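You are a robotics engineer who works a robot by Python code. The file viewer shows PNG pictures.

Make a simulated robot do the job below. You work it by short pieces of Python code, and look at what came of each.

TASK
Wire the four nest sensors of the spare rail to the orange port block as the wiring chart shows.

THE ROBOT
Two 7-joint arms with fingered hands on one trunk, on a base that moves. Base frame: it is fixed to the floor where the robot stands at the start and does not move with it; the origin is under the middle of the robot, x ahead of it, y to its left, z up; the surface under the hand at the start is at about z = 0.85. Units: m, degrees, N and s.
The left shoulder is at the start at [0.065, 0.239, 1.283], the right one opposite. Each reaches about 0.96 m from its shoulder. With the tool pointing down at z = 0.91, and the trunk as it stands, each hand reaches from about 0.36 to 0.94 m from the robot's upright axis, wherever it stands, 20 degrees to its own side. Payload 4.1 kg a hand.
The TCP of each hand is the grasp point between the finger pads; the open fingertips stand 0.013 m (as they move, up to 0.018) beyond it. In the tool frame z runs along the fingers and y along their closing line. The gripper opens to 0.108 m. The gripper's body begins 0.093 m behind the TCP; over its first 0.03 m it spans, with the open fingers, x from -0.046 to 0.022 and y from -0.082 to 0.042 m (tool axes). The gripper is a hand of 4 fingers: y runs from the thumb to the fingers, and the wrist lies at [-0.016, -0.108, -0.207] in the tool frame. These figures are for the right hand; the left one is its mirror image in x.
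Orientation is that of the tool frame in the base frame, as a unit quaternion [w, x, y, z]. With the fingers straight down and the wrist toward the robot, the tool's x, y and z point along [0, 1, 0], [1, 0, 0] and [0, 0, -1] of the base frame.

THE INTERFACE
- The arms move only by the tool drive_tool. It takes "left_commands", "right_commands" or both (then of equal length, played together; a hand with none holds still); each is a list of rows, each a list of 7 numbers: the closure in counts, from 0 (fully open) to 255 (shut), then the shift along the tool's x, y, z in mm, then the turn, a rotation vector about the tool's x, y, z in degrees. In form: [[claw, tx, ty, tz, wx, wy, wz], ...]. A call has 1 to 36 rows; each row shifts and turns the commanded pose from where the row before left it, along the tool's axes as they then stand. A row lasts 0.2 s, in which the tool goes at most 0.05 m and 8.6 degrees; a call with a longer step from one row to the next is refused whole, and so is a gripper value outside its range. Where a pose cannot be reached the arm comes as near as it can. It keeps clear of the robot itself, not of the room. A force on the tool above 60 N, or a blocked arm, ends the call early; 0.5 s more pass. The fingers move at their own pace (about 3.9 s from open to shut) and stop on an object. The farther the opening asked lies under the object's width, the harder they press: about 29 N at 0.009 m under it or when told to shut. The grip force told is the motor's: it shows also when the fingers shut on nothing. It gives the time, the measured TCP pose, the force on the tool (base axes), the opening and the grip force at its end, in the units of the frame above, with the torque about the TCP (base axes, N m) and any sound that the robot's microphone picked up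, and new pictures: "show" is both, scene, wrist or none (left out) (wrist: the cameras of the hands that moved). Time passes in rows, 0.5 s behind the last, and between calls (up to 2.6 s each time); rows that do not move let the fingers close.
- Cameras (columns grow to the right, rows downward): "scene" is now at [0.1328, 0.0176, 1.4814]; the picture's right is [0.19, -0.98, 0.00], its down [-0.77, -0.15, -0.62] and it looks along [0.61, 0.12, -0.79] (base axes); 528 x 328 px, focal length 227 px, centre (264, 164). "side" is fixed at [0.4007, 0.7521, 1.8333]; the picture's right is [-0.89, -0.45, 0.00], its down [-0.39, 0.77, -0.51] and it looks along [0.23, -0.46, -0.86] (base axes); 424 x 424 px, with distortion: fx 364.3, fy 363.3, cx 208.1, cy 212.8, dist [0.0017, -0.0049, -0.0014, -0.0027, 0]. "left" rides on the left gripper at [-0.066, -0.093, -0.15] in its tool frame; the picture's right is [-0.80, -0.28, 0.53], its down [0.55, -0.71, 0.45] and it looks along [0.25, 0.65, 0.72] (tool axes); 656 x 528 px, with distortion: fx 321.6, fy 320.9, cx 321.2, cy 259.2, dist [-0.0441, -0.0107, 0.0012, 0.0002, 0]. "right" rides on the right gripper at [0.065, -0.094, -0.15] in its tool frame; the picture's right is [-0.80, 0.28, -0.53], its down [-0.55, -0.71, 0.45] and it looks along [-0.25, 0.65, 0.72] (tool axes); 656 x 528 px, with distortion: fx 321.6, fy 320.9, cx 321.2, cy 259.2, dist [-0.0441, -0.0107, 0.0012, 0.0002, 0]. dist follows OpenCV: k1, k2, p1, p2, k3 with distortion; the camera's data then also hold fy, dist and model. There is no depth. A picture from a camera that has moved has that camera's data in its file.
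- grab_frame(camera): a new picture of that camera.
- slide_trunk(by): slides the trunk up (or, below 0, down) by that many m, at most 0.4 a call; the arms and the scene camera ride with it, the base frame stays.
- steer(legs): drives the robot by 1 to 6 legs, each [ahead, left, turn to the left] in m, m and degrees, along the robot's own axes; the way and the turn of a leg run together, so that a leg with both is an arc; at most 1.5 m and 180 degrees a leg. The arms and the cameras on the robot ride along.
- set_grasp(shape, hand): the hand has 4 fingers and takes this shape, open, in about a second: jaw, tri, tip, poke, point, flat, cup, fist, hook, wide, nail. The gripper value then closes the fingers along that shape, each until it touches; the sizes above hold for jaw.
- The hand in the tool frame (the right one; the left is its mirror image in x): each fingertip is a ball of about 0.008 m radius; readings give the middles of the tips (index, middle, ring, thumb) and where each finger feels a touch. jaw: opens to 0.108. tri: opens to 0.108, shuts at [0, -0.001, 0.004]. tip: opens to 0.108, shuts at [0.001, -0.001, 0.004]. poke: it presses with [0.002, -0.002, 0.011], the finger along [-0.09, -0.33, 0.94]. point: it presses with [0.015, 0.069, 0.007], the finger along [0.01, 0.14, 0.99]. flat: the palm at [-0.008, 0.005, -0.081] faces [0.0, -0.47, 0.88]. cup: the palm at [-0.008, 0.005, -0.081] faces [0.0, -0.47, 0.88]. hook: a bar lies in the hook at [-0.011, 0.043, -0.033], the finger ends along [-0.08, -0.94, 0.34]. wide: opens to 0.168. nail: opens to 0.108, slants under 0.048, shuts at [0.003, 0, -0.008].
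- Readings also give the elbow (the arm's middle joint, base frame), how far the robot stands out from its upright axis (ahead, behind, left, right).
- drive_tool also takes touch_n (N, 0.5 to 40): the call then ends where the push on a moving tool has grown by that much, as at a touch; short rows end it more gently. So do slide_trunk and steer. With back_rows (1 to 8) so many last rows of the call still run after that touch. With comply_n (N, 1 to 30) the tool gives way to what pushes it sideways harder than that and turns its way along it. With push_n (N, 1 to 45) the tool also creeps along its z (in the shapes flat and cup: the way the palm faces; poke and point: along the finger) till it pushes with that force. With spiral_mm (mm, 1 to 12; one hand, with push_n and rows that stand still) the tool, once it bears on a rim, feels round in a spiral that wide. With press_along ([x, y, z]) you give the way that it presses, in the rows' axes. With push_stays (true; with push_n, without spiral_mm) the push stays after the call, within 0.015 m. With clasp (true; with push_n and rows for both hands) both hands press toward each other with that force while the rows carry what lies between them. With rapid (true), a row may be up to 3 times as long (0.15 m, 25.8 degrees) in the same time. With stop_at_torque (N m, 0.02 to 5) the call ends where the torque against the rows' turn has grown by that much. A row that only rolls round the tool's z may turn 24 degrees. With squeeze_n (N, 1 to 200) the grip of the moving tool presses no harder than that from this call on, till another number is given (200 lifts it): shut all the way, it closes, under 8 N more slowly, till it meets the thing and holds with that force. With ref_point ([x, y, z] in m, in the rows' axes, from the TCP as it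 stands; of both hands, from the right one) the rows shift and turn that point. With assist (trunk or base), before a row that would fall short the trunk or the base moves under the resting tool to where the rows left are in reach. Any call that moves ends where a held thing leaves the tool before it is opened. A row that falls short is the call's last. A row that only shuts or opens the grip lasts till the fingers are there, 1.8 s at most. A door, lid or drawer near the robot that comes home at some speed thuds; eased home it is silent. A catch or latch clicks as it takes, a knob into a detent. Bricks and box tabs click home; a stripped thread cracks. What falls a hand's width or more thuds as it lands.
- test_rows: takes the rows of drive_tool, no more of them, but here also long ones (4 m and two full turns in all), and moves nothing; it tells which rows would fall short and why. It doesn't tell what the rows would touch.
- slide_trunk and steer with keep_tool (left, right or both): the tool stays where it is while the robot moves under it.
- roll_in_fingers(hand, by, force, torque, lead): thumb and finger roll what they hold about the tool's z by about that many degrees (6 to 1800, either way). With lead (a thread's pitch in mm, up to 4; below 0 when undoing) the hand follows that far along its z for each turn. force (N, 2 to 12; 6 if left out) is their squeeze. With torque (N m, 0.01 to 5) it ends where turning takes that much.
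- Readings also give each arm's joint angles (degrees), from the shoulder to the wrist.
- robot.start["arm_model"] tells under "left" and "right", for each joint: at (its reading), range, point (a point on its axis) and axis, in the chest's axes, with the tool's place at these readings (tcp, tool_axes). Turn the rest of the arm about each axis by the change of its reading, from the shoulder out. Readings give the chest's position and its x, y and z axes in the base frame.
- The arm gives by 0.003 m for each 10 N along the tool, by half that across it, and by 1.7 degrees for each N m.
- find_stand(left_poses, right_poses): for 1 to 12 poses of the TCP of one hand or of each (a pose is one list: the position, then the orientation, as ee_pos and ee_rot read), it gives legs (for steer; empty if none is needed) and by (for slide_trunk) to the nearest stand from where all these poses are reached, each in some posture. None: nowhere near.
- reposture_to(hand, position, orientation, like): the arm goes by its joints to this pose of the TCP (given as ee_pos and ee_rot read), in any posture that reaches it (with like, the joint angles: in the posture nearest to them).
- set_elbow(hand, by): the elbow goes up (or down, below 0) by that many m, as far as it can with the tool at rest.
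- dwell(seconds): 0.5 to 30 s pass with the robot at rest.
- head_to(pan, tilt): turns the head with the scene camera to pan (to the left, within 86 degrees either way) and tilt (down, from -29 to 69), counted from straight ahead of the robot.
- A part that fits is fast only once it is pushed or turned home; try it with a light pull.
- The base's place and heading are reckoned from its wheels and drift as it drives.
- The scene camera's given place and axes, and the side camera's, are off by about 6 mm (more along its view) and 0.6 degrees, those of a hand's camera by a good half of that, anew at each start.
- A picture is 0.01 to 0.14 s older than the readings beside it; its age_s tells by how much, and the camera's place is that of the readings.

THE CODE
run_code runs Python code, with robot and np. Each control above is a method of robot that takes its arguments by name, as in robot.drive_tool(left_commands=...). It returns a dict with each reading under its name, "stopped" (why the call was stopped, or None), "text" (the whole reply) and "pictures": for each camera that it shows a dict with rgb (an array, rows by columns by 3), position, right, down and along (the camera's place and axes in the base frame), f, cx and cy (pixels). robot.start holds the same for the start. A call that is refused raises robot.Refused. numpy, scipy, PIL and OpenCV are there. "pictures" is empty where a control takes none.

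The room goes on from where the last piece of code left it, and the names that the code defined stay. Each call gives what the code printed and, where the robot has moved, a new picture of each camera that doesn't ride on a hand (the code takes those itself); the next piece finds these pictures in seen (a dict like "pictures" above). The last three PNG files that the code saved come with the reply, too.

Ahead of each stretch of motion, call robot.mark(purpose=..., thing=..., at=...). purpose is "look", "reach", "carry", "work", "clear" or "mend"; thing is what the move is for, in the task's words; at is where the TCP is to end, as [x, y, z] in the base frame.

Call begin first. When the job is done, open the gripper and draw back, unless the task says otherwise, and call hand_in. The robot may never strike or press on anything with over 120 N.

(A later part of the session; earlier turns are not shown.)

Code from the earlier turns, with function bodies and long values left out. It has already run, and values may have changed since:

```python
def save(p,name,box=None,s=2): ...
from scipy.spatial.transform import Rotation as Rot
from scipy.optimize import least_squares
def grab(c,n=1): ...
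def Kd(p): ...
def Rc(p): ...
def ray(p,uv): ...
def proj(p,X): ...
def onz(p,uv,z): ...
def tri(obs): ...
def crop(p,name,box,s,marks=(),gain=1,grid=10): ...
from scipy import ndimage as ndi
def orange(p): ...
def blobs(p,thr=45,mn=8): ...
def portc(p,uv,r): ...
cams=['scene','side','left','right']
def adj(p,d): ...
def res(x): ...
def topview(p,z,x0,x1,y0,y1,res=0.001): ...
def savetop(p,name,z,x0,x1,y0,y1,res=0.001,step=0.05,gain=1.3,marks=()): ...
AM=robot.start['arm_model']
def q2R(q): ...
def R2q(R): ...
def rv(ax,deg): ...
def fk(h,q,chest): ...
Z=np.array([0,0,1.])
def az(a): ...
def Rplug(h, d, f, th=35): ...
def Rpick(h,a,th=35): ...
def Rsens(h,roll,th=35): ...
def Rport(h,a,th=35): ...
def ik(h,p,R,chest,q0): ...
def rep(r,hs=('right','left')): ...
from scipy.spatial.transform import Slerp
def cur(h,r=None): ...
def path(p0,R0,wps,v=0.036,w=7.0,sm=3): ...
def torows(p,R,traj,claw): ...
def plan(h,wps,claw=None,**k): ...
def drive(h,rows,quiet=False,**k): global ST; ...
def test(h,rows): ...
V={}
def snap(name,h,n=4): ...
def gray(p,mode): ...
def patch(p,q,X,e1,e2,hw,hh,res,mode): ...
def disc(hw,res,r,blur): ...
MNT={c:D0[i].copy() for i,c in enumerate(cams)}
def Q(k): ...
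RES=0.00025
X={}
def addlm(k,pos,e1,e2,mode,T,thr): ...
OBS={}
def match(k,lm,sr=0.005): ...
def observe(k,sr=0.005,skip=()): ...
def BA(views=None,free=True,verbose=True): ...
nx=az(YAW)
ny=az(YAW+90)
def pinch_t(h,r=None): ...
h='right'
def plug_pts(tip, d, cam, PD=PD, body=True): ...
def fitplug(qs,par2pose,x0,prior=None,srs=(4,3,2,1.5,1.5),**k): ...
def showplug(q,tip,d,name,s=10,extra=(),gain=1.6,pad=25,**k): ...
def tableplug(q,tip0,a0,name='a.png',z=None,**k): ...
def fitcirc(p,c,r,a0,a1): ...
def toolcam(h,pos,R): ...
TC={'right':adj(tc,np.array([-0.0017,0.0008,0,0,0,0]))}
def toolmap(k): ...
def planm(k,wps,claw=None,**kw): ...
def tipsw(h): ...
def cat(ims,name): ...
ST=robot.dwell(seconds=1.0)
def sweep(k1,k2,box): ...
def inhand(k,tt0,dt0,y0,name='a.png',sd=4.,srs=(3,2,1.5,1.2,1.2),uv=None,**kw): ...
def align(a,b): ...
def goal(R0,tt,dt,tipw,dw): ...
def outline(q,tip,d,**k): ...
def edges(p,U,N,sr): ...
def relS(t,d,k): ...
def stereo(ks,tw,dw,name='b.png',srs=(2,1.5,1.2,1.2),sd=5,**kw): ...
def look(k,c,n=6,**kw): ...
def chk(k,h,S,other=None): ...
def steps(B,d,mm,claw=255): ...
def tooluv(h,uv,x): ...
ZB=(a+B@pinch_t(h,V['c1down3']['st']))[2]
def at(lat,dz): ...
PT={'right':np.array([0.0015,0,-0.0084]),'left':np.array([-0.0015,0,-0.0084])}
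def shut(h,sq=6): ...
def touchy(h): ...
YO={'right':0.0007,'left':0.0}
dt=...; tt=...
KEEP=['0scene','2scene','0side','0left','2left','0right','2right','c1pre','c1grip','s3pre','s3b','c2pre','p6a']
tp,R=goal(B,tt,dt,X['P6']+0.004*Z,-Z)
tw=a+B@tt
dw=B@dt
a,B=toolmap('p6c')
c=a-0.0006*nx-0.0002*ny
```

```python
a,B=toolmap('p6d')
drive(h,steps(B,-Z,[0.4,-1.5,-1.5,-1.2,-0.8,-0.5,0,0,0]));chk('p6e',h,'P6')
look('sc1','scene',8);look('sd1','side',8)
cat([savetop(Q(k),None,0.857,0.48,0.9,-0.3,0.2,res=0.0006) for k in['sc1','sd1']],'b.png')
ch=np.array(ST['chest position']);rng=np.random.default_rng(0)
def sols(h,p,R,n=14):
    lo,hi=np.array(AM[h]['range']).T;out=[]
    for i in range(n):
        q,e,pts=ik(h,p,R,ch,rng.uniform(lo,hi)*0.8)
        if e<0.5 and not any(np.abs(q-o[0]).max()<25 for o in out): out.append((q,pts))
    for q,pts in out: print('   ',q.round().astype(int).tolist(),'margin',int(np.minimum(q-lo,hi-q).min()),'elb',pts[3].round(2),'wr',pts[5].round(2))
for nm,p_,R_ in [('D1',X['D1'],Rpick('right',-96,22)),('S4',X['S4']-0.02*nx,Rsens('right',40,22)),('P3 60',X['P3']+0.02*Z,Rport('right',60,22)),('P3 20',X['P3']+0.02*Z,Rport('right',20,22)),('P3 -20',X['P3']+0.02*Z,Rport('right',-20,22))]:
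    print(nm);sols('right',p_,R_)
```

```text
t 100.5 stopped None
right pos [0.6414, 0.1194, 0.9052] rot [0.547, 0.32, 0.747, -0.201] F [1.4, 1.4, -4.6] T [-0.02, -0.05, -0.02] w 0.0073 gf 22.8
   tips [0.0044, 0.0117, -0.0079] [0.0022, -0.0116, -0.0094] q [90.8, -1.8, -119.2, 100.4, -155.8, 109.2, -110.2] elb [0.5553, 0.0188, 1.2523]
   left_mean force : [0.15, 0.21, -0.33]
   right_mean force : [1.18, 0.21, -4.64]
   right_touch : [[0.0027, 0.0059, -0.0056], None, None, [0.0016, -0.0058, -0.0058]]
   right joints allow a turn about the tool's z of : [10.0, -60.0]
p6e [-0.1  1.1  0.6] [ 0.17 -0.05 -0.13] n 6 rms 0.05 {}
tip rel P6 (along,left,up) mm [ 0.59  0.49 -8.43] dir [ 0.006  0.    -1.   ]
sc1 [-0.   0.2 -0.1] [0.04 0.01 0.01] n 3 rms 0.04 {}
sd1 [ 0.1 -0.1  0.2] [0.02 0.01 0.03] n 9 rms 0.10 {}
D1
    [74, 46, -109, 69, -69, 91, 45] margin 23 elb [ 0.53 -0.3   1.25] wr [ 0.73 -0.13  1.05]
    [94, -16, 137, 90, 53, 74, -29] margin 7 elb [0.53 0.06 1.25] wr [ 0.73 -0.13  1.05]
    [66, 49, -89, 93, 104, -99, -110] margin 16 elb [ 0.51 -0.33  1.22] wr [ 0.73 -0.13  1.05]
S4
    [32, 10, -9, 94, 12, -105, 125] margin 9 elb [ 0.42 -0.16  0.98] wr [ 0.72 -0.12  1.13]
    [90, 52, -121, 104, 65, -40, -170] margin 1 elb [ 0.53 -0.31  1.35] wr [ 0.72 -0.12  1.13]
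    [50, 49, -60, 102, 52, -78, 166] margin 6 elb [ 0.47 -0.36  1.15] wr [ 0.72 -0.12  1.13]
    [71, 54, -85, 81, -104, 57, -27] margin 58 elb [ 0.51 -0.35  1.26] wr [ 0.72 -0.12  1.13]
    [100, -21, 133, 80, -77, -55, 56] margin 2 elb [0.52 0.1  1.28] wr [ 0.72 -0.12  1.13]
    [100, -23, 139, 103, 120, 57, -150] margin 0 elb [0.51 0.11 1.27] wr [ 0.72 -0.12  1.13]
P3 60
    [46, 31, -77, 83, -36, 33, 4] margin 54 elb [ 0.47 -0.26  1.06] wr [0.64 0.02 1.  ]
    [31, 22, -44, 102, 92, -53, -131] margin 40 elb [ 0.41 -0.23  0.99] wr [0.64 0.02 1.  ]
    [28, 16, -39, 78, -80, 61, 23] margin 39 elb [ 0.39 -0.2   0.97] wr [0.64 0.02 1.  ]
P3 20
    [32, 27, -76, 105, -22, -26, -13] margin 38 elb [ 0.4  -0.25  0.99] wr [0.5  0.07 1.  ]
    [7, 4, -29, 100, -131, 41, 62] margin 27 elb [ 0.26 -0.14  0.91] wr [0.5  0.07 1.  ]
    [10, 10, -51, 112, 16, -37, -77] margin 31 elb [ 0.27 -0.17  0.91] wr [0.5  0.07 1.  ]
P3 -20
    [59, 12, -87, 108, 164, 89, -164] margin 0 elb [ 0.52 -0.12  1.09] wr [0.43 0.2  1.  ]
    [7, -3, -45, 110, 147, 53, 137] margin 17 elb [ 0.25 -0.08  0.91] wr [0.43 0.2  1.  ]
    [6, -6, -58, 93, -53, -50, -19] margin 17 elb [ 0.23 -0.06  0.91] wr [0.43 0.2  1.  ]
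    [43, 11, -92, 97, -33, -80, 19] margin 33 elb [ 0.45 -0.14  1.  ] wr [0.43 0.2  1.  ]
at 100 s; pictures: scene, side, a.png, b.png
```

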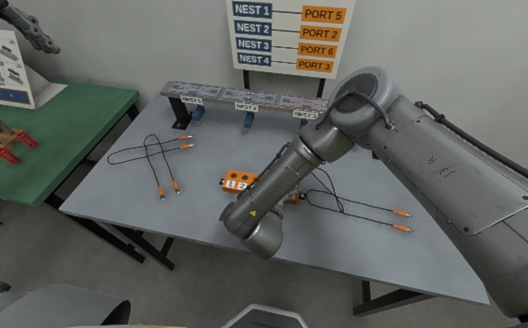

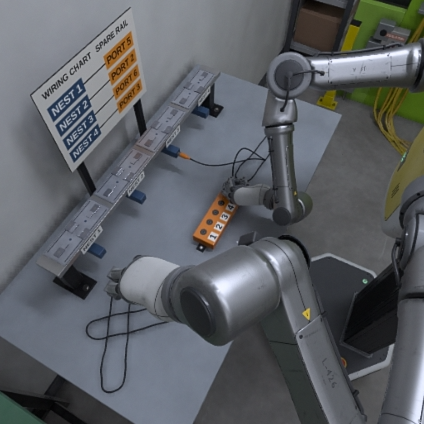

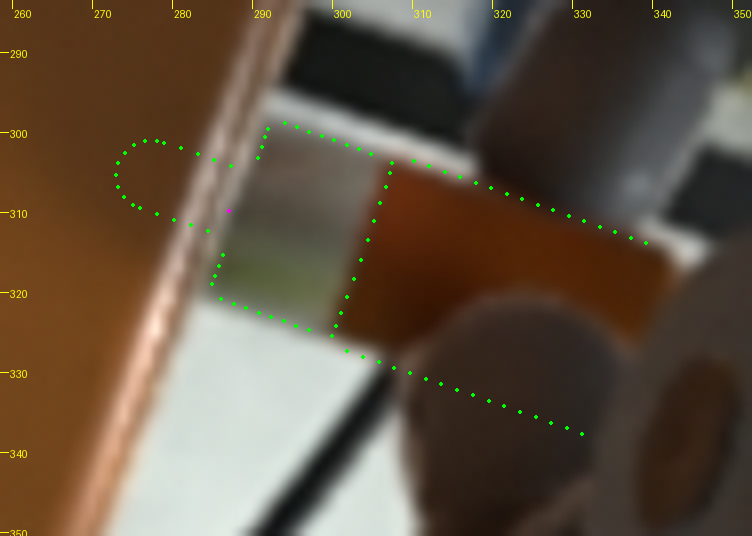

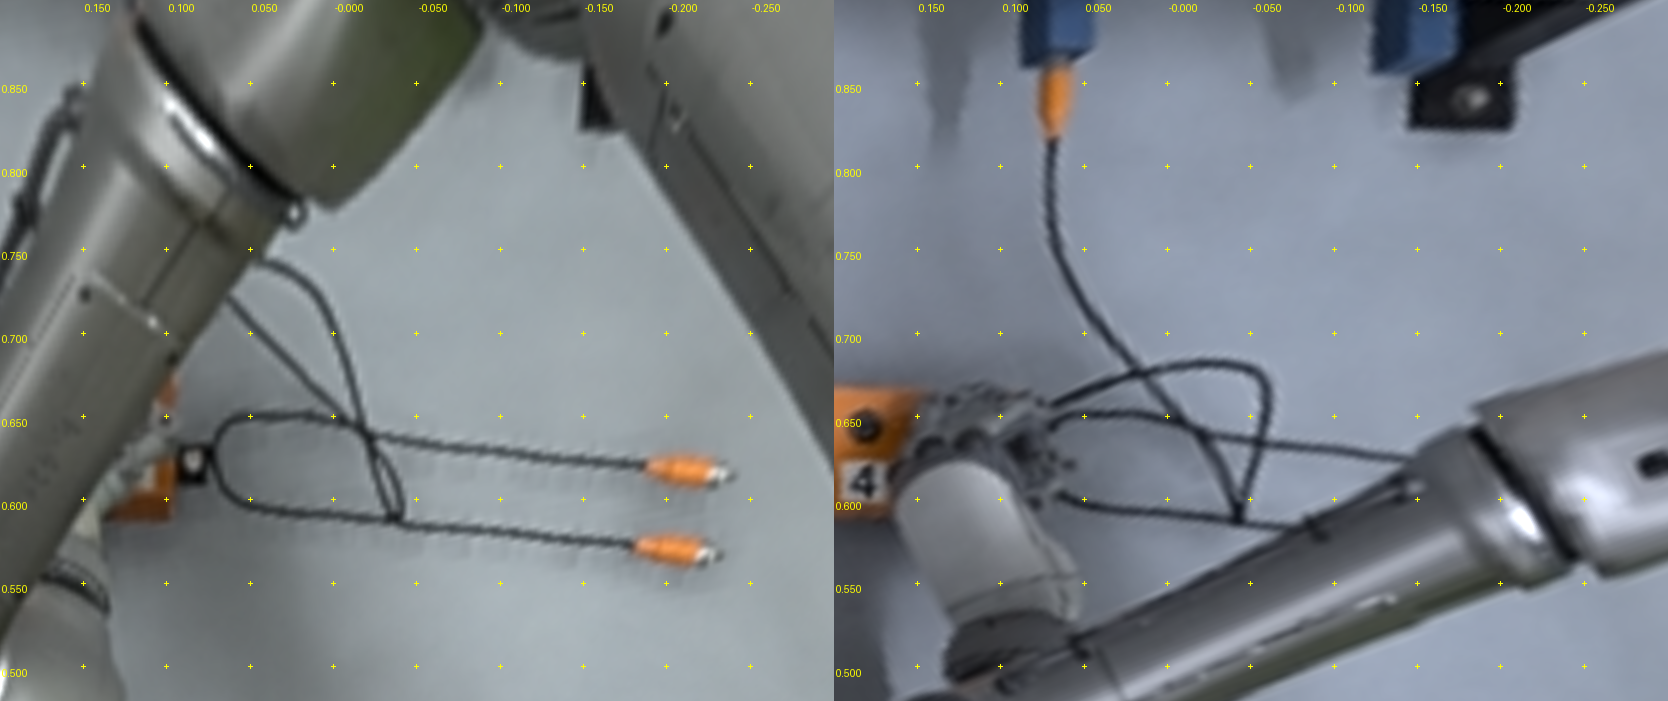

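```python
def simq(h,traj,q0=None):
    q0=np.array(ST[h+'_joint angles'] if q0 is None else q0,float);ch=np.array(ST['chest position']);lo,hi=np.array(AM[h]['range']).T;out=[]
    for pp_,RR in traj:
        def f(qq):
            p1,B1,pts=fk(h,qq,ch);return np.r_[(p1-pp_)*1000,np.degrees(Rot.from_matrix(B1@RR.T).as_rotvec())*3,(qq-q0)*0.05]
        q0=least_squares(f,np.clip(q0,lo+.01,hi-.01),bounds=(lo,hi),max_nfev=10).x;out.append((q0,fk(h,q0,ch)[2]))
    print('   q',q0.round(),'elb,wr',out[-1][1][[3,5]].round(2).tolist(),'min elbow z',min(o[1][3][2] for o in out).round(2));return q0
def slerp(A,B,t): return Slerp([0,1],Rot.from_matrix([A,B]))(t).as_matrix()
a,B=toolmap('p6e');f=az(-45)
gD1=np.array([0.6155,-0.2085,ZB]);R=Rpick(h,-96.5,22);tp=gD1-R@PT[h]+0.035*Z-0.003*R[:,1]
Rm=Rpick(h,25,0)
wps=[(a-0.03*f+0.012*Z,B,0.012),(a-0.05*f+0.12*Z,slerp(B,Rm,0.35)),(np.array([0.60,0.10,1.11]),Rm),(np.array([0.61,-0.17,1.07]),Rpick(h,-60,18)),(tp+0.05*Z,R),(tp,R,0.02)]
rows=planm('p6e',wps,claw=[203,203,196],v=0.035,w=8)
t=test(h,rows);simq(h,path(a,B,wps))
```

```text
Traceback (most recent call last):
  File "code47", line 15, in <module>
    t=test(h,rows);simq(h,path(a,B,wps))
  File "code9", line 35, in test
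    t=robot.test_rows(**{h+'_commands':rows})['text']; print(len(rows),'rows:',t); return t
      ~~~~~~~~~~~~~~~^^^^^^^^^^^^^^^^^^^^^^^^
Refused: the rows must be a list of 1 to 36 entries
at 100 s; pictures: none, as the robot has not moved
```

```python
Rm=Rpick(h,10,0)
wps=[(a-0.03*f+0.012*Z,slerp(B,Rm,0.04),0.016),(a-0.05*f+0.115*Z,slerp(B,Rm,0.4)),(np.array([0.60,0.10,1.11]),Rm),(np.array([0.61,-0.17,1.07]),Rpick(h,-58,16)),(tp+0.03*Z,Rpick(h,-92,22)),(tp,R,0.025)]
rows=planm('p6e',wps,claw=[203,203,196],v=0.04,w=8.3)
t=test(h,rows);simq(h,path(a,B,wps))
```

```text
35 rows: right hand would fall short: row 8, 9, 10 (row 8: the arm would meet the robot's body; short by 0.015 m and 7.0 degrees; another posture of the arm reaches the last pose; with assist the robot looks for a place from which the rows are in reach)
right fingertips at the last pose, as now bent (base frame): [[0.608, -0.21, 0.899], [0.625, -0.178, 0.946], [0.629, -0.159, 0.946], [0.631, -0.21, 0.899]]
   q [  74.   49. -104.   71.  -71.   95.   46.] elb,wr [[0.53, -0.32, 1.26], [0.74, -0.13, 1.08]] min elbow z 1.25
at 100 s; pictures: scene, side
```

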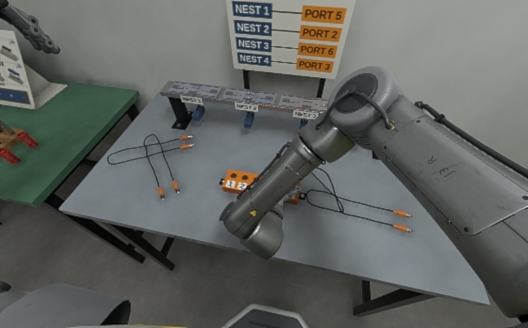

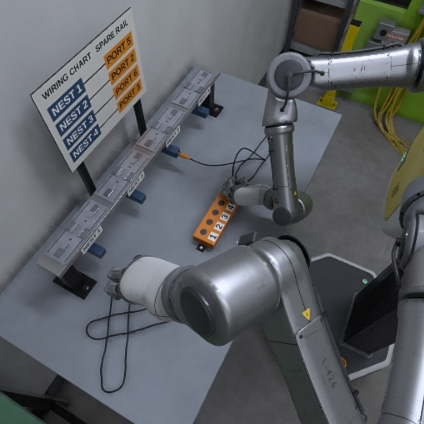

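```python
ok=None
for p2,fr,p3,azm in [((0.625,0.19,0.985),0.55,(0.64,0.14,1.08),10),((0.63,0.19,0.97),0.65,(0.65,0.16,1.07),10),((0.64,0.19,0.96),0.7,(0.66,0.17,1.06),25)]:
    Rm=Rpick(h,azm,0)
    wps=[(a-0.028*f+0.010*Z,slerp(B,Rm,0.06),0.016),(np.array(p2),slerp(B,Rm,fr)),(np.array(p3),Rm),(np.array([0.62,-0.16,1.07]),Rpick(h,-58,16)),(tp+0.03*Z,Rpick(h,-92,22)),(tp,R,0.025)]
    rows=planm('p6e',wps,claw=[203,203,196],v=0.042,w=8.4)
    if len(rows)>36: print(len(rows));continue
    t=test(h,rows)
    if 'every row' in t: ok=rows;break
if ok:
    robot.mark(purpose='clear',thing='plug in port 6',at=list(map(float,wps[0][0])))
    drive(h,steps(B,-Z,[1.3])+[[203,0,0,0,0,0,0]],quiet=True);print(ST['right_width'],ST['stopped'])
    robot.mark(purpose='reach',thing='plug of the right-hand cable',at=list(map(float,tp)))
    drive(h,ok);tipsw(h)
    p=look('d1pre',h);crop(p,'b.png',(0,0,656,528),2,gain=1.4,grid=50)
```

```text
34 rows: right hand would fall short: row 9, 10, 11, 12 (row 9: the arm would meet the robot's body; short by 0.011 m and 8.0 degrees; another posture of the arm reaches the last pose; with assist the robot looks for a place from which the rows are in reach)
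right fingertips at the last pose, as now bent (base frame): [[0.608, -0.209, 0.9], [0.625, -0.178, 0.947], [0.629, -0.159, 0.947], [0.631, -0.21, 0.9]]
34 rows: every row is in reach
right fingertips at the last pose, as now bent (base frame): [[0.608, -0.209, 0.9], [0.625, -0.178, 0.947], [0.629, -0.159, 0.947], [0.631, -0.21, 0.9]]
0.0229 None
t 109.9 stopped None
right pos [0.62, -0.2103, 0.8914] rot [-0.146, -0.651, 0.734, -0.128] F [0.1, -0.1, 1.0] T [0.02, -0.02, 0.0] w 0.0237 gf 0.0
   tips [0.0026, 0.0195, -0.0069] [-0.0001, -0.0215, -0.0087] q [83.3, 46.6, -120.8, 73.2, -59.4, 86.4, 43.5] elb [0.5476, -0.2941, 1.2975]
   right joints allow a turn about the tool's z of : [110.0, -230.0]
tips [[0.6007, -0.2077, 0.8988], [0.6418, -0.2095, 0.8994]] touch []
at 110 s; pictures: scene, side, b.png
```

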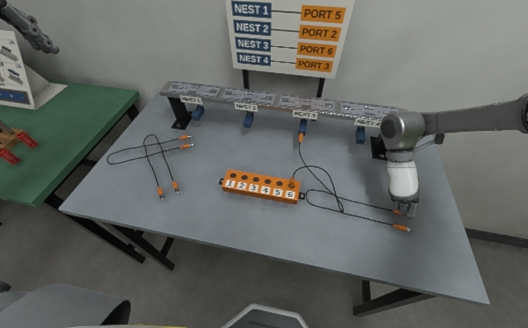

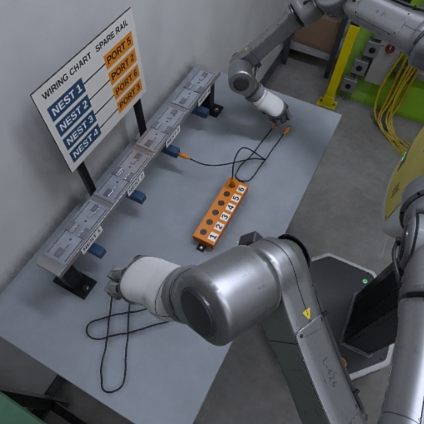

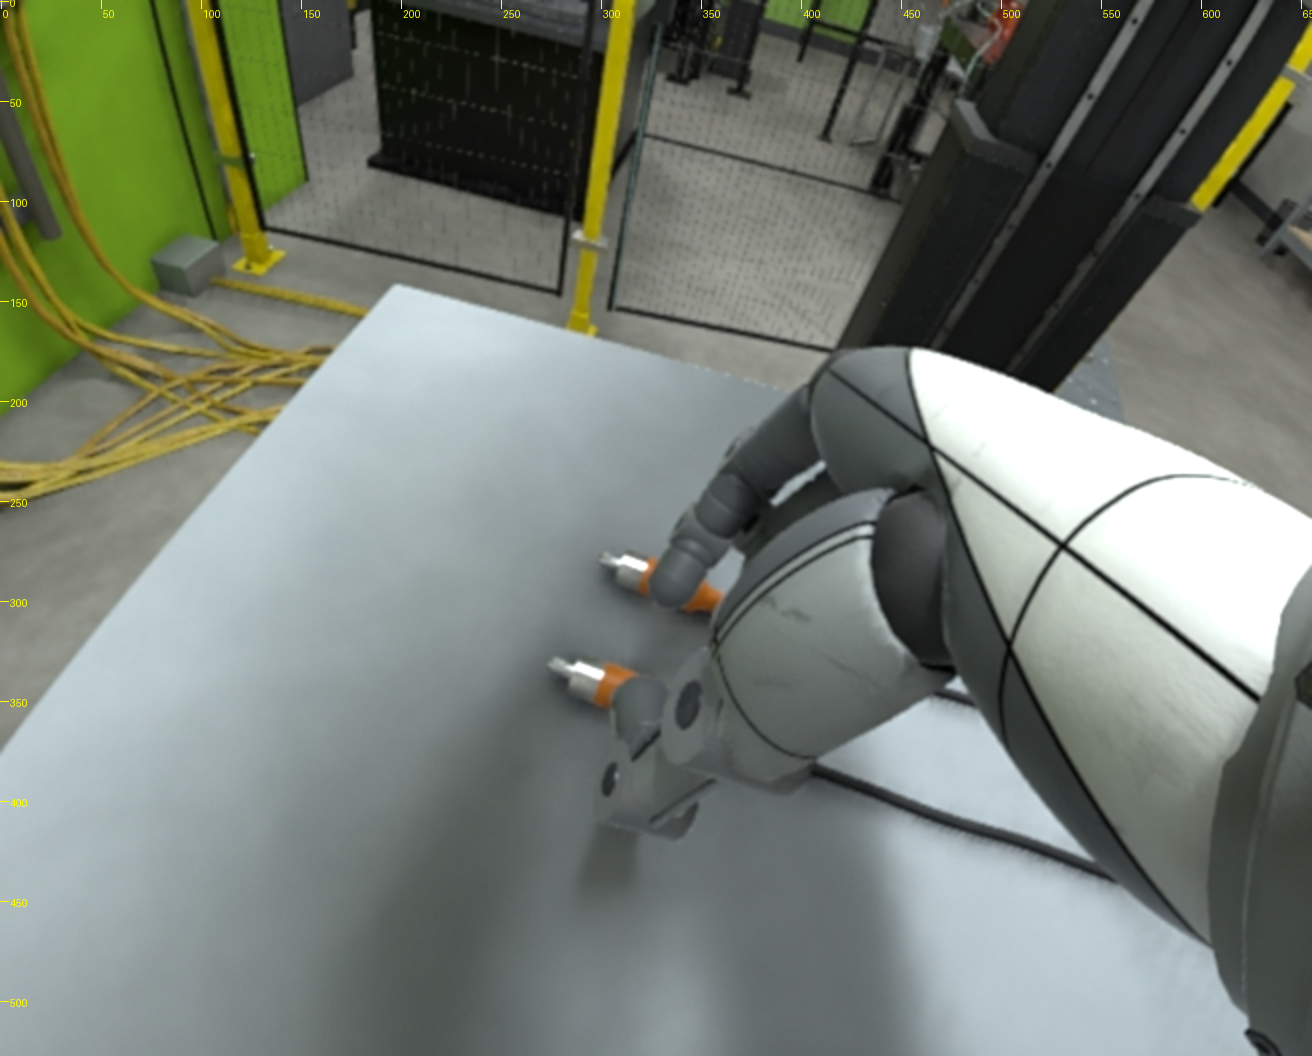

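```python
ZP=0.8595;ZB=0.862
q=Q('d1pre');tip,a1=tableplug(q,onz(q,(273,330),ZP),-96.5,'a.png');g=tip-0.031*az(a1);print('grip',g,toolmap('d1pre')[0]-cur(h)[0])
def descend(k,g,a1,lat=0.0,th=22,thing='plug'):
    h=V[k]['h'];R=Rpick(h,a1,th);c=np.array([g[0],g[1],ZB])+lat*R[:,1]-R@PT[h]
    robot.mark(purpose='reach',thing=thing,at=list(map(float,c)))
    drive(h,planm(k,[(c+0.018*Z,R,0.005),(c+0.004*Z,R,0.005),(c-0.006*Z,R,0.001)],claw=196,sm=1),touch_n=3);tipsw(h)
if abs(a1+96.5)<5:
    descend('d1pre',g,(a1-96.5)/2,-0.002,thing='plug of the right-hand cable')
    p=snap('d1down',h);crop(p,'b.png',(240,220,400,400),5,gain=1.6)
```

```text
plug tip [ 0.6137 -0.2365  0.8595] az -96.9 rms 0.32
grip [ 0.61740118 -0.20568555  0.8595    ] [0.00053491 0.00052185 0.00241319]
t 113.0 stopped stopped in row 13 (right hand): the force on the tool changed by as much as was asked; the commanded pose now lies on the row's line, as far along as the tool got
right pos [0.6181, -0.2074, 0.851] rot [-0.141, -0.652, 0.734, -0.126] F [0.9, -0.6, 0.1] T [0.04, 0.0, 0.01] w 0.0238 gf 0.0
   tips [0.0007, 0.0192, -0.0066] [-0.0001, -0.0215, -0.0087] q [79.4, 44.0, -120.6, 69.4, -60.1, 84.1, 42.3] elb [0.546, -0.2887, 1.2694]
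   right joints allow a turn about the tool's z of : [100.0, -240.0]
   stopped in row 13 (right hand) : the force on the tool changed by as much as was asked; the commanded pose now lies on the row's line, as far along as the tool got
tips [[0.5992, -0.2034, 0.8574], [0.6398, -0.2066, 0.8591]] touch []
at 113 s; pictures: scene, side, a.png, b.png
```

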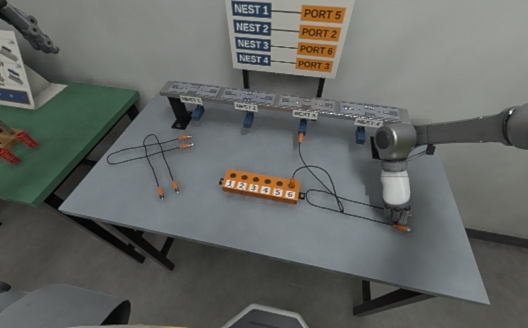

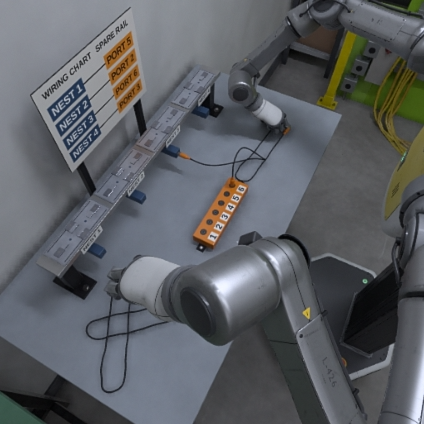

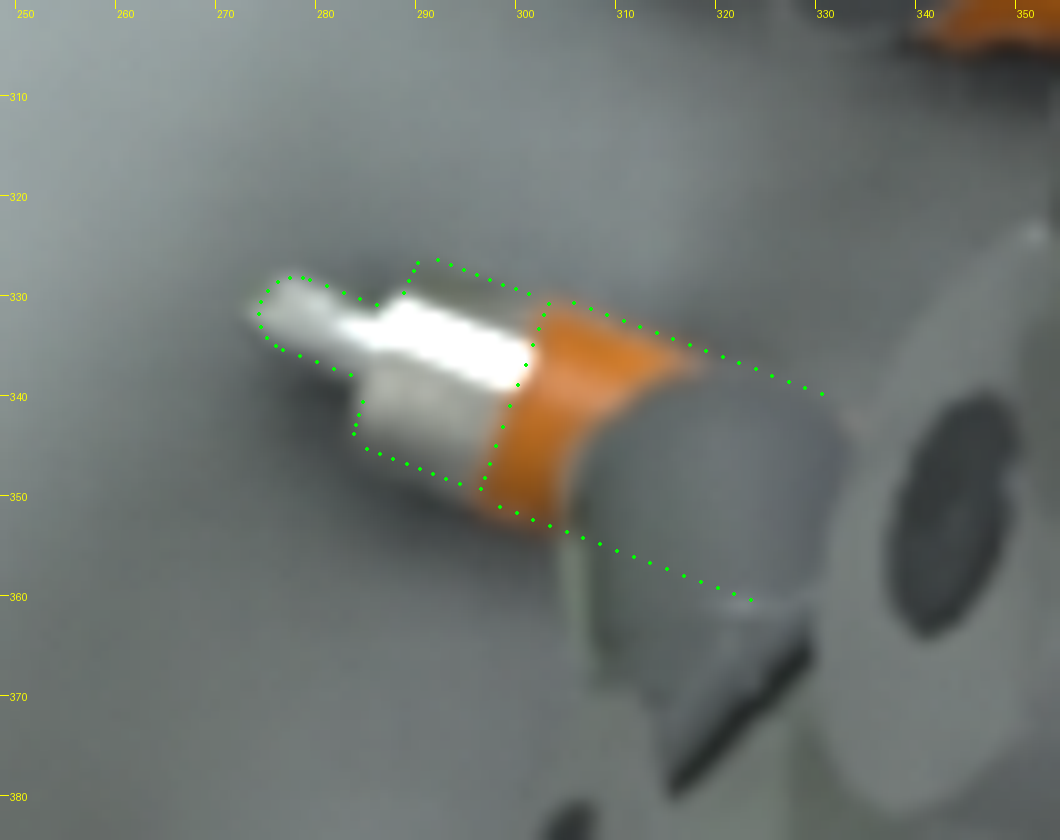

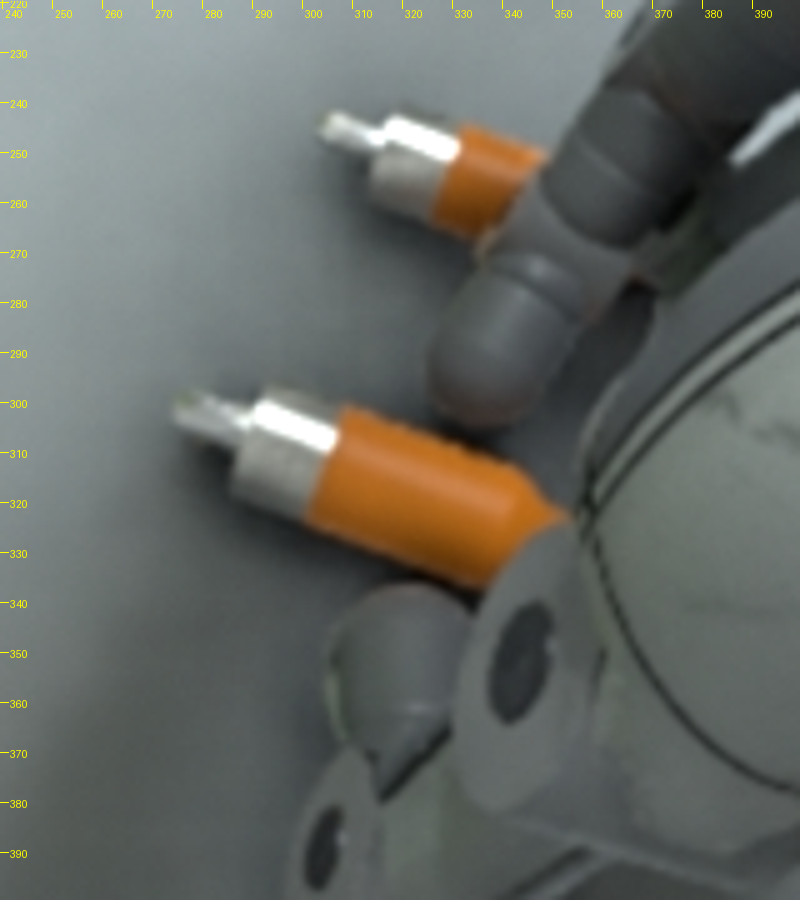

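```python
def grip(h,k,thing,to):
    shut(h,7)
    p=snap(k+'grip',h);box=(260,270,360,370) if h=='right' else (285,260,385,360);im1=crop(p,None,box,6,gain=1.7)
    if ST[h+'_width']>0.008:
        robot.mark(purpose='carry',thing=thing,at=list(map(float,to)))
        a,B=cur(h);drive(h,steps(B,Z,[2,3,5,8,8,6]));tipsw(h)
        p=look(k+'lift',h);cat([im1,crop(p,None,box,6,gain=1.7)],'b.png')
    else: im1.save('b.png')
grip(h,'d1','plug for the nest 4 sensor',X['S4']-0.05*nx)
tt,dt=inhand('d1lift',tt,[0.93,0,0.365],touchy(h)+YO[h],sd=2,srs=(5,3,2,1.5,1.2))
a,B=toolmap('d1lift');tp,R=goal(Rsens(h,45,22),tt,dt,X['S4']-0.022*nx,nx)
wps=[(a+np.array([0.04,0.01,0.035]),slerp(B,R,0.35)),(tp-0.03*nx+np.array([0,-0.015,0.008]),slerp(B,R,0.9)),(tp,R)]
rows=planm('d1lift',wps,v=0.02,w=6.5);t=test(h,rows);simq(h,path(a,B,wps))
```

```text
t 115.2 stopped None
right pos [0.618, -0.2068, 0.8501] rot [-0.141, -0.652, 0.734, -0.127] F [-0.2, -0.6, 3.6] T [0.02, 0.01, -0.05] w 0.0101 gf 7.3
   tips [0.0037, 0.0119, -0.0075] [0.001, -0.0125, -0.0095] q [79.2, 43.8, -120.6, 69.1, -60.1, 84.1, 42.2] elb [0.5498, -0.2875, 1.268]
   left_mean force : [-0.06, 0.1, -0.24]
   right_mean force : [-0.01, -0.49, 3.41]
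   right_touch : [[0.0017, 0.0073, -0.0068], None, None, [0.0005, -0.0073, -0.0077]]
   right joints allow a turn about the tool's z of : [100.0, -240.0]
tips [[0.6061, -0.206, 0.8584], [0.6307, -0.2057, 0.8593]] touch [[0.6108, -0.205, 0.857], None, None, [0.6255, -0.2053, 0.8575]]
t 116.9 stopped None
right pos [0.6184, -0.2078, 0.881] rot [-0.141, -0.652, 0.734, -0.127] F [-0.9, -0.3, -0.4] T [0.02, 0.01, 0.02] w 0.0093 gf 7.0
   tips [0.0037, 0.0119, -0.0075] [0.001, -0.0125, -0.0095] q [82.1, 46.3, -120.1, 72.9, -60.0, 85.7, 43.5] elb [0.5439, -0.2926, 1.2895]
   right_touch : [[0.0015, 0.0071, -0.0072], None, None, [0.0005, -0.007, -0.007]]
   right joints allow a turn about the tool's z of : [100.0, -230.0]
tips [[0.6065, -0.207, 0.8893], [0.6311, -0.2067, 0.8902]] touch [[0.6115, -0.2057, 0.8882], None, None, [0.6256, -0.2065, 0.8877]]
in hand tip [ 0.0296 -0.0009  0.0054] d [ 0.919 -0.054  0.39 ] pitch 23.0 yaw -3.1 s 0.0305 axis off [-0.0008  0.001   0.002 ] rms 0.39
19 rows: every row is in reach
right fingertips at the last pose, as now bent (base frame): [[0.775, -0.096, 0.913], [0.742, -0.116, 0.958], [0.723, -0.113, 0.959], [0.774, -0.078, 0.931]]
   q [  84.   55. -109.   87.  -93.   41.  -19.] elb,wr [[0.52, -0.34, 1.32], [0.69, -0.13, 1.13]] min elbow z 1.29
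at 117 s; pictures: scene, side, b.png, a.png
```

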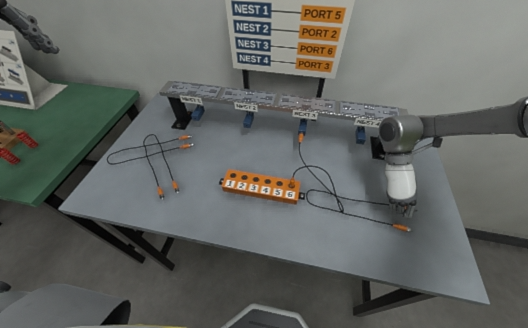

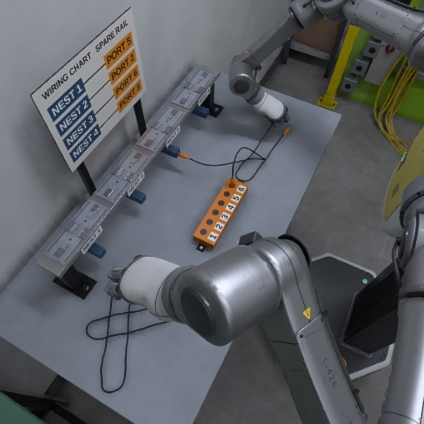

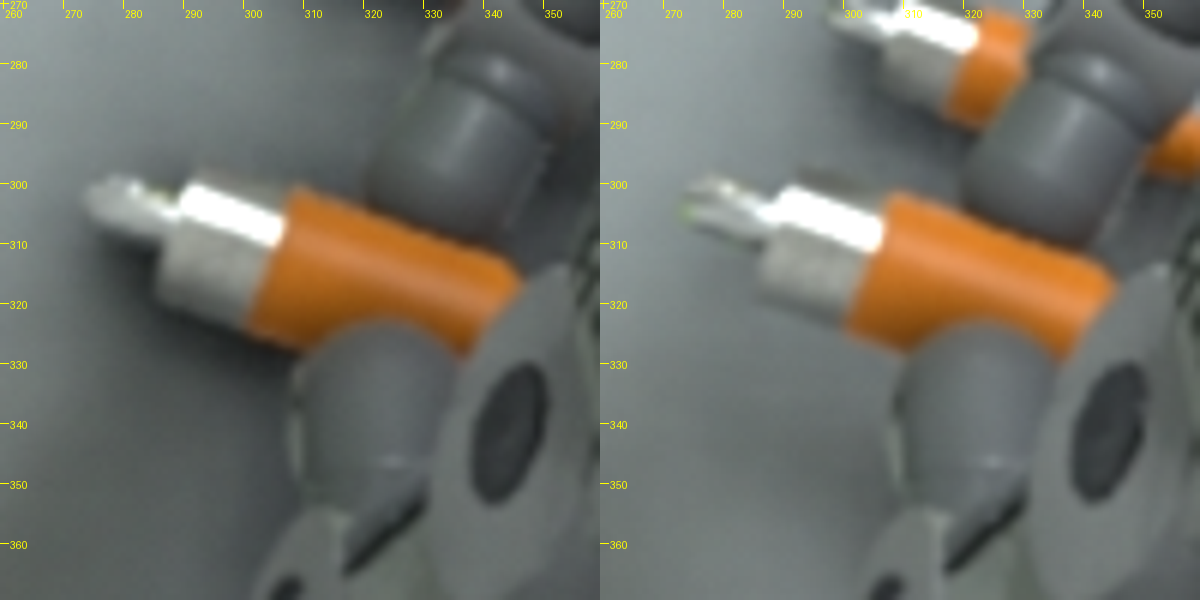

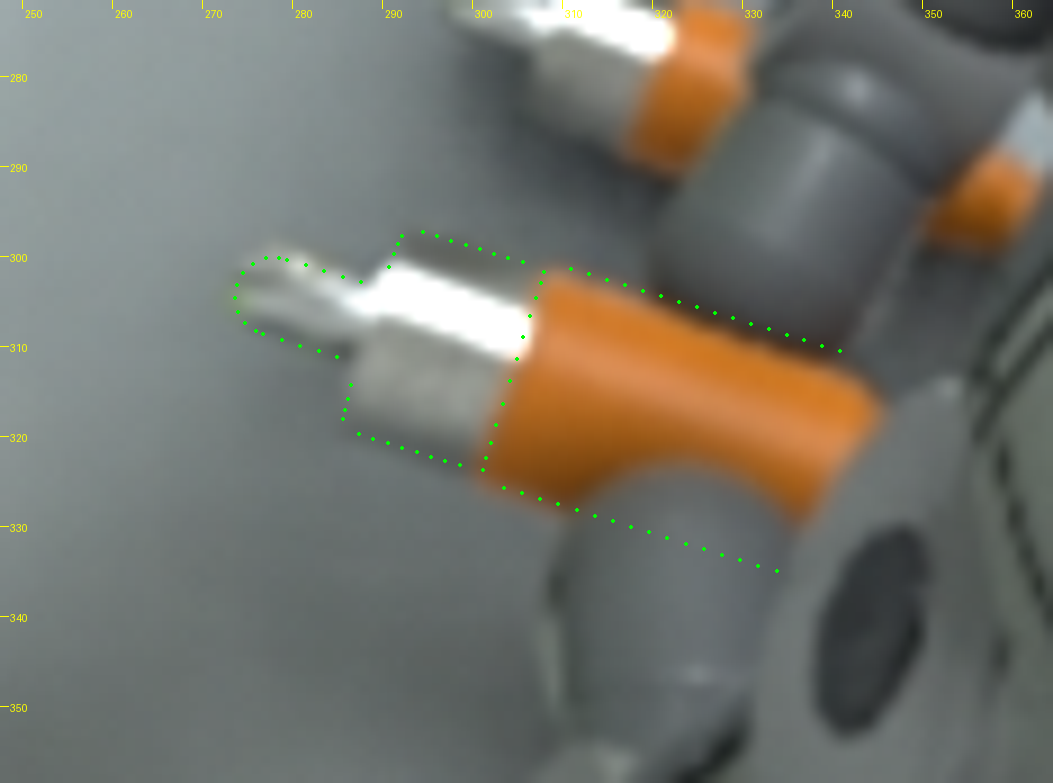

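```python
TT0=np.array([0.0293,-0.0003,0.0066]);DT0=np.array([0.93,-0.02,0.365]);DT0/=np.linalg.norm(DT0)
tt,dt=TT0.copy(),DT0.copy()
tp,R=goal(Rsens(h,45,22),tt,dt,X['S4']-0.022*nx,nx)
wps=[(a+np.array([0.04,0.01,0.035]),slerp(B,R,0.35)),(tp-0.03*nx+np.array([0,-0.015,0.008]),slerp(B,R,0.9)),(tp,R)]
robot.mark(purpose='carry',thing='plug for the nest 4 sensor',at=list(map(float,tp)))
drive(h,planm('d1lift',wps,v=0.02,w=6.5),squeeze_n=12);tipsw(h)
def prelook(k,h,S,others=('scene','side'),sd=2):
    global tt,dt
    p=look(k,h);print(list(OBS[k]));crop(p,'c.png',(0,0,656,528),2,gain=1.4,grid=50,marks=[proj(Q(k),X[S])])
    tt,dt=inhand(k,tt,dt,touchy(h)+YO[h],sd=sd,srs=(4,3,2,1.5,1.2))
    a,B=toolmap(k);tw=a+B@tt;dw=B@dt;relS(tw,dw,S)
    showplug(Q(k),tw,dw,'a.png',s=8,pad=20,extra=[proj(Q(k),X[S])])
    for c in others: look(k+c,c,10)
    cat([showplug(Q(k+c),tw,dw,None,s=16 if c in('scene','side') else 9,pad=10,extra=[proj(Q(k+c),tw-0.055*dw),proj(Q(k+c),X[S])]) for c in others],'b.png')
prelook('s4a',h,'S4')
```

```text
t 121.2 stopped None
right pos [0.7755, -0.0836, 0.916] rot [-0.374, 0.907, -0.091, 0.17] F [0.0, 0.1, 0.1] T [0.01, 0.04, 0.0] w 0.009 gf 12.0
   tips [0.0037, 0.0119, -0.0075] [0.0019, -0.012, -0.0086] q [83.9, 56.5, -108.7, 88.0, -92.4, 39.5, -22.0] elb [0.5149, -0.3435, 1.3257]
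   right_touch : [[0.0024, 0.0069, -0.0076], None, None, [0.0015, -0.0062, -0.0073]]
   right joints allow a turn about the tool's z of : [360.0, -60.0]
tips [[0.7756, -0.0979, 0.9134], [0.7745, -0.0813, 0.9307]] touch [[0.7746, -0.0941, 0.9167], None, None, [0.7744, -0.0844, 0.9256]]
s4a [-1.3  0.3 -0.4] [0.   0.04 0.01] n 2 rms 0.01 {}
['LA4', 'LB4']
in hand tip [0.0298 0.0001 0.0056] d [ 0.949 -0.03   0.313] pitch 18.2 yaw -1.7 s 0.0298 axis off [-0.0014  0.001   0.0043] rms 0.31
tip rel S4 (along,left,up) mm [-24.53  -2.21   1.22] dir [ 0.999 -0.033  0.043]
s4ascene [-0.1  0.2  0.4] [0.04 0.01 0.03] n 11 rms 0.06 {}
s4aside [-0.   0.   0.1] [ 0.02 -0.    0.01] n 12 rms 0.03 {}
at 121 s; pictures: scene, side, c.png, a.png, b.png
```

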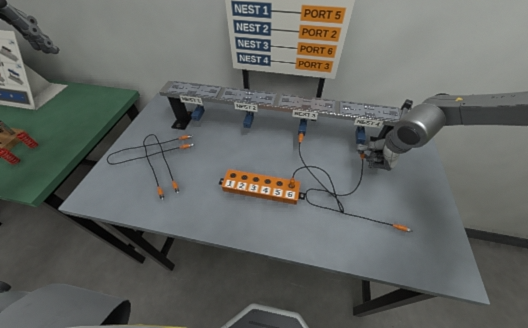

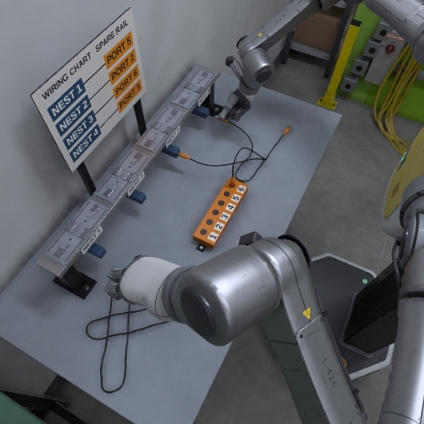

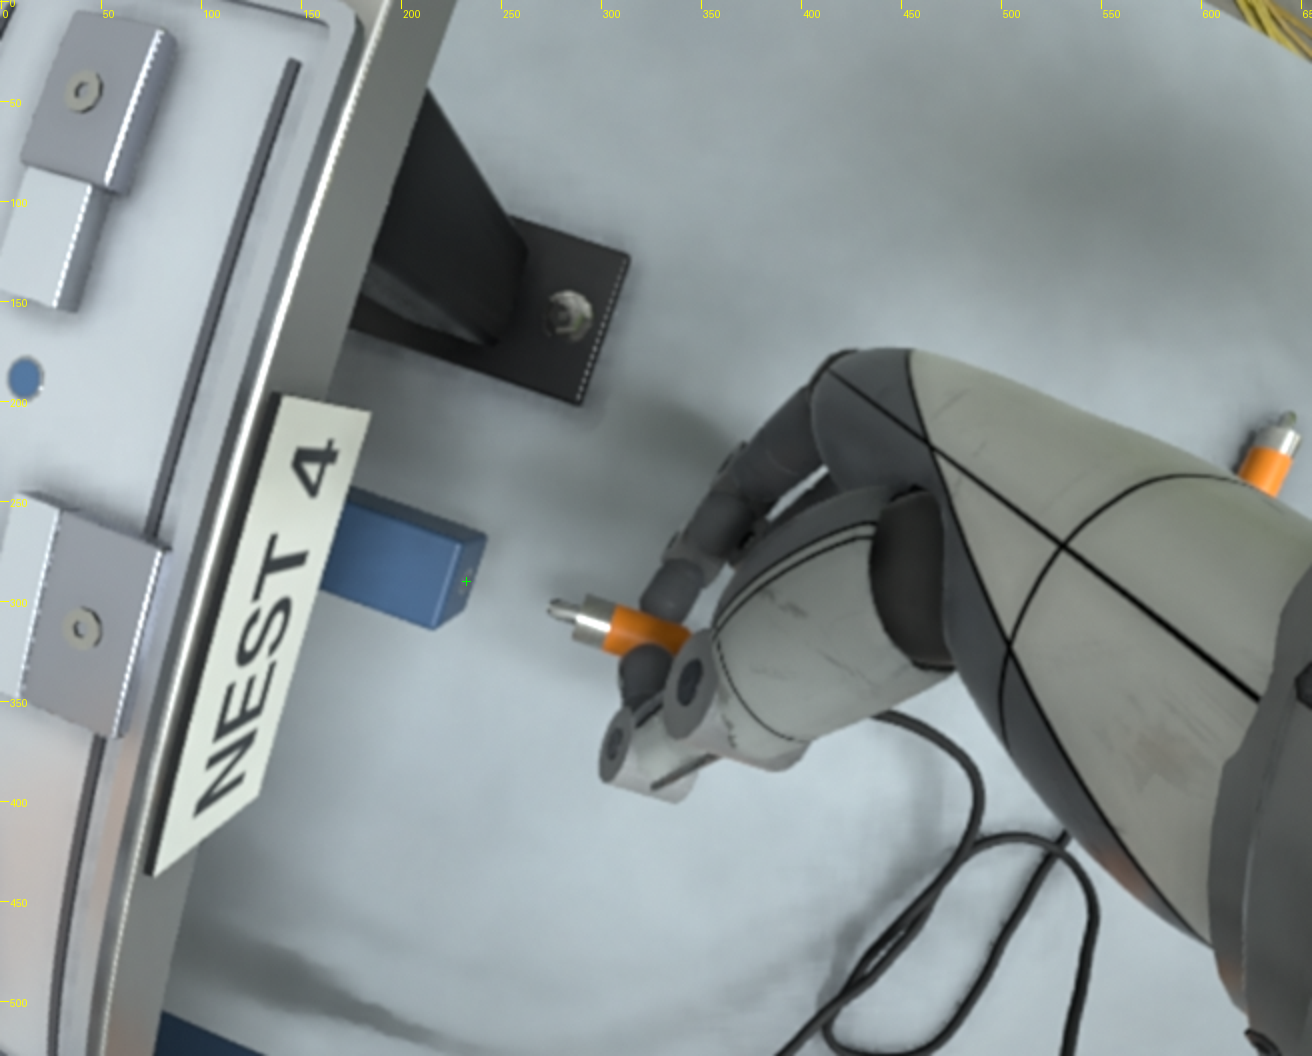

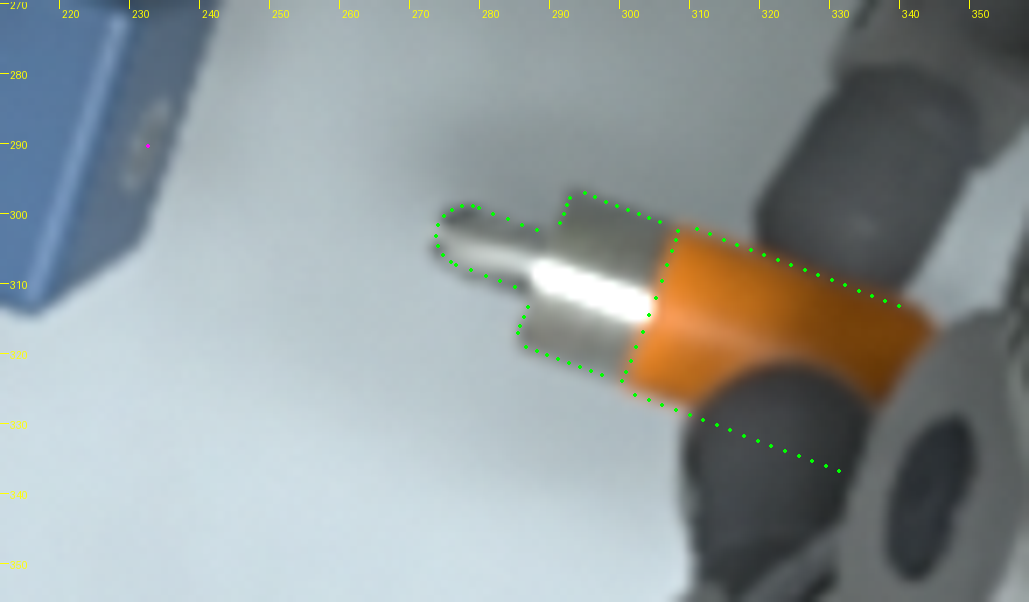

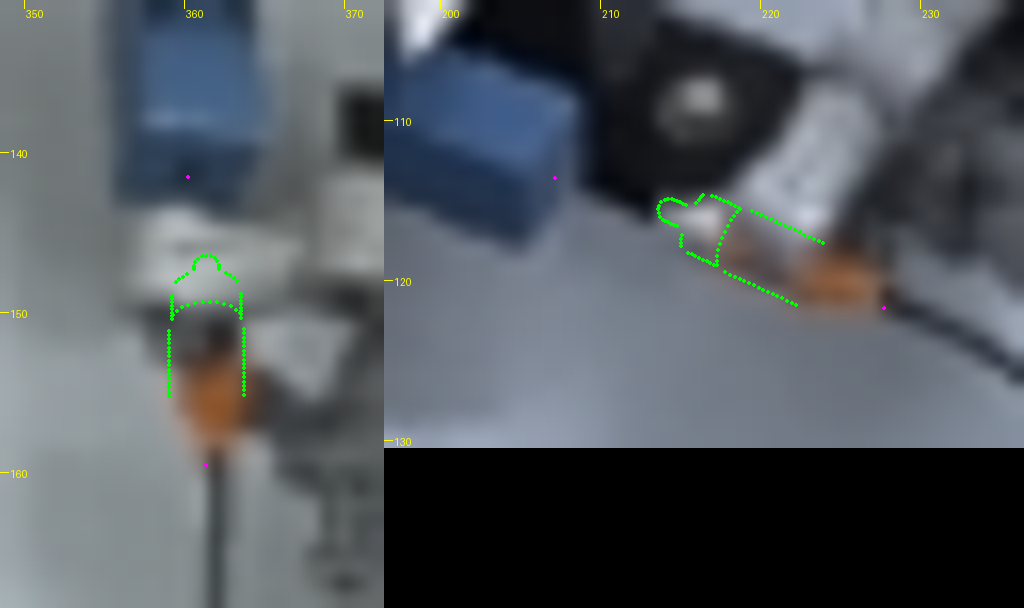

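```python
def labeledges(k,i):
    c=(X['LA%d'%i]*0.157+X['LB%d'%i]*0.843)
    im=patch(V[k],Q(k),c,-ny,-Z,200,80,RES,'l');pr=im[60:100].mean(0);g=np.gradient(ndi.gaussian_filter1d(pr,1))
    l=20+g[20:55].argmax();r_=345+g[345:385].argmin();pc=im[:,60:340].mean(1);g=np.gradient(ndi.gaussian_filter1d(pc,1))
    print(k,'label l,r,top,bot mm',(l-200)*.25,(r_-200)*.25,(g[5:45].argmax()+5-80)*.25,(g[120:155].argmin()+120-80)*.25)
labeledges('c1pre',2);labeledges('s3pre',3);labeledges('s4a',4)
def cableoff(k,tw,dw,kw,ss=(0.058,0.062,0.066,0.07,0.075)):
    q=Q(k);v=tw-q['position'];n=np.cross(v,dw);n/=np.linalg.norm(n);vw=Q(kw)['position']-tw;vw-=dw*(vw@dw);vw/=np.linalg.norm(vw)
    if n@vw<0:n=-n
    ts=np.arange(-0.009,0.00901,0.00025);out=[]
    for s in ss:
        uv=proj(q,tw-s*dw+ts[:,None]*n);pr=ndi.map_coordinates(gray(V[k],'l'),[uv[:,1],uv[:,0]],order=3)
        f=lambda x:x[0]+x[1]*ts*100-x[2]*np.exp(-(ts*1000-x[3])**2/(2*x[4]**2))-pr
        out.append(round(float(least_squares(f,[pr.max(),0,np.ptp(pr),ts[pr.argmin()]*1000,2]).x[3]),2))
    print(k,'cable offset mm',out,'sensitivity %.2f'%(n@vw))
a,B=toolmap('s4a');tw=a+B@tt;dw=B@dt
for c in['scene','side']: cableoff('s4a'+c,tw,dw,'s4a')
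print('reference: seated plug in nest 3')
for c in['scene','side']: cableoff('s4a'+c,X['S3']+0.009*nx,nx,'s3b')
```

```text
c1pre label l,r,top,bot mm -40.0 40.0 -14.25 14.0
s3pre label l,r,top,bot mm -40.0 40.25 -14.25 14.0
s4a label l,r,top,bot mm -40.0 40.0 -14.25 14.0
s4ascene cable offset mm [2.28, 2.52, 2.49, 2.35, 1.9] sensitivity 0.53
s4aside cable offset mm [1.51, 1.68, 1.63, 1.66, 1.37] sensitivity 0.83
reference: seated plug in nest 3
s4ascene cable offset mm [-1.83, -1.94, -1.5, -1.05, -0.73] sensitivity 0.43
s4aside cable offset mm [-0.83, -1.02, -1.39, -1.56, -1.39] sensitivity 0.86
at 121 s; pictures: none, as the robot has not moved
```

```python
def along_ray(h,tt,dt,dtip,drear):
    c=TC[h]['position'];r_=tt-0.06*dt;u=lambda p:(c-p)/np.linalg.norm(c-p)
    t=tt+dtip*u(tt);r_=r_+drear*u(r_);d=t-r_;return t,d/np.linalg.norm(d)
tt,dt=along_ray(h,tt,dt,-0.0003,0.002);print(tt,dt)
def near(k,k2,S,d,gap=0.003):
    h=V[k]['h'];a,B=toolmap(k);tp,R=goal(B,tt,dt,X[S]-gap*d,d)
    drive(h,planm(k,[(tp,R)],v=0.007,sm=2));chk(k2,h,S);print(list(OBS[k2]))
near('s4a','s4b','S4',nx)
```

```text
[0.02969589 0.00023089 0.00582951] [ 0.93914473 -0.01120173  0.34333905]
t 122.9 stopped None
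right pos [0.7971, -0.0817, 0.9153] rot [-0.374, 0.909, -0.081, 0.165] F [0.2, -0.6, -0.2] T [-0.01, 0.04, 0.02] w 0.009 gf 12.0
   tips [0.0037, 0.0119, -0.0075] [0.0019, -0.012, -0.0086] q [82.6, 54.9, -107.1, 82.9, -88.5, 40.3, -28.5] elb [0.5182, -0.3389, 1.3153]
   right_touch : [[0.002, 0.007, -0.0074], None, None, [0.0016, -0.0064, -0.0075]]
   right joints allow a turn about the tool's z of : [360.0, -60.0]
s4b [-0.1 -0.4 -1. ] [0.01 0.02 0.  ] n 2 rms 0.02 {}
tip rel S4 (along,left,up) mm [-3.34  0.13 -0.39] dir [ 1.    -0.003  0.003]
['LA4', 'LB4']
at 123 s; pictures: scene, side, a.png
```

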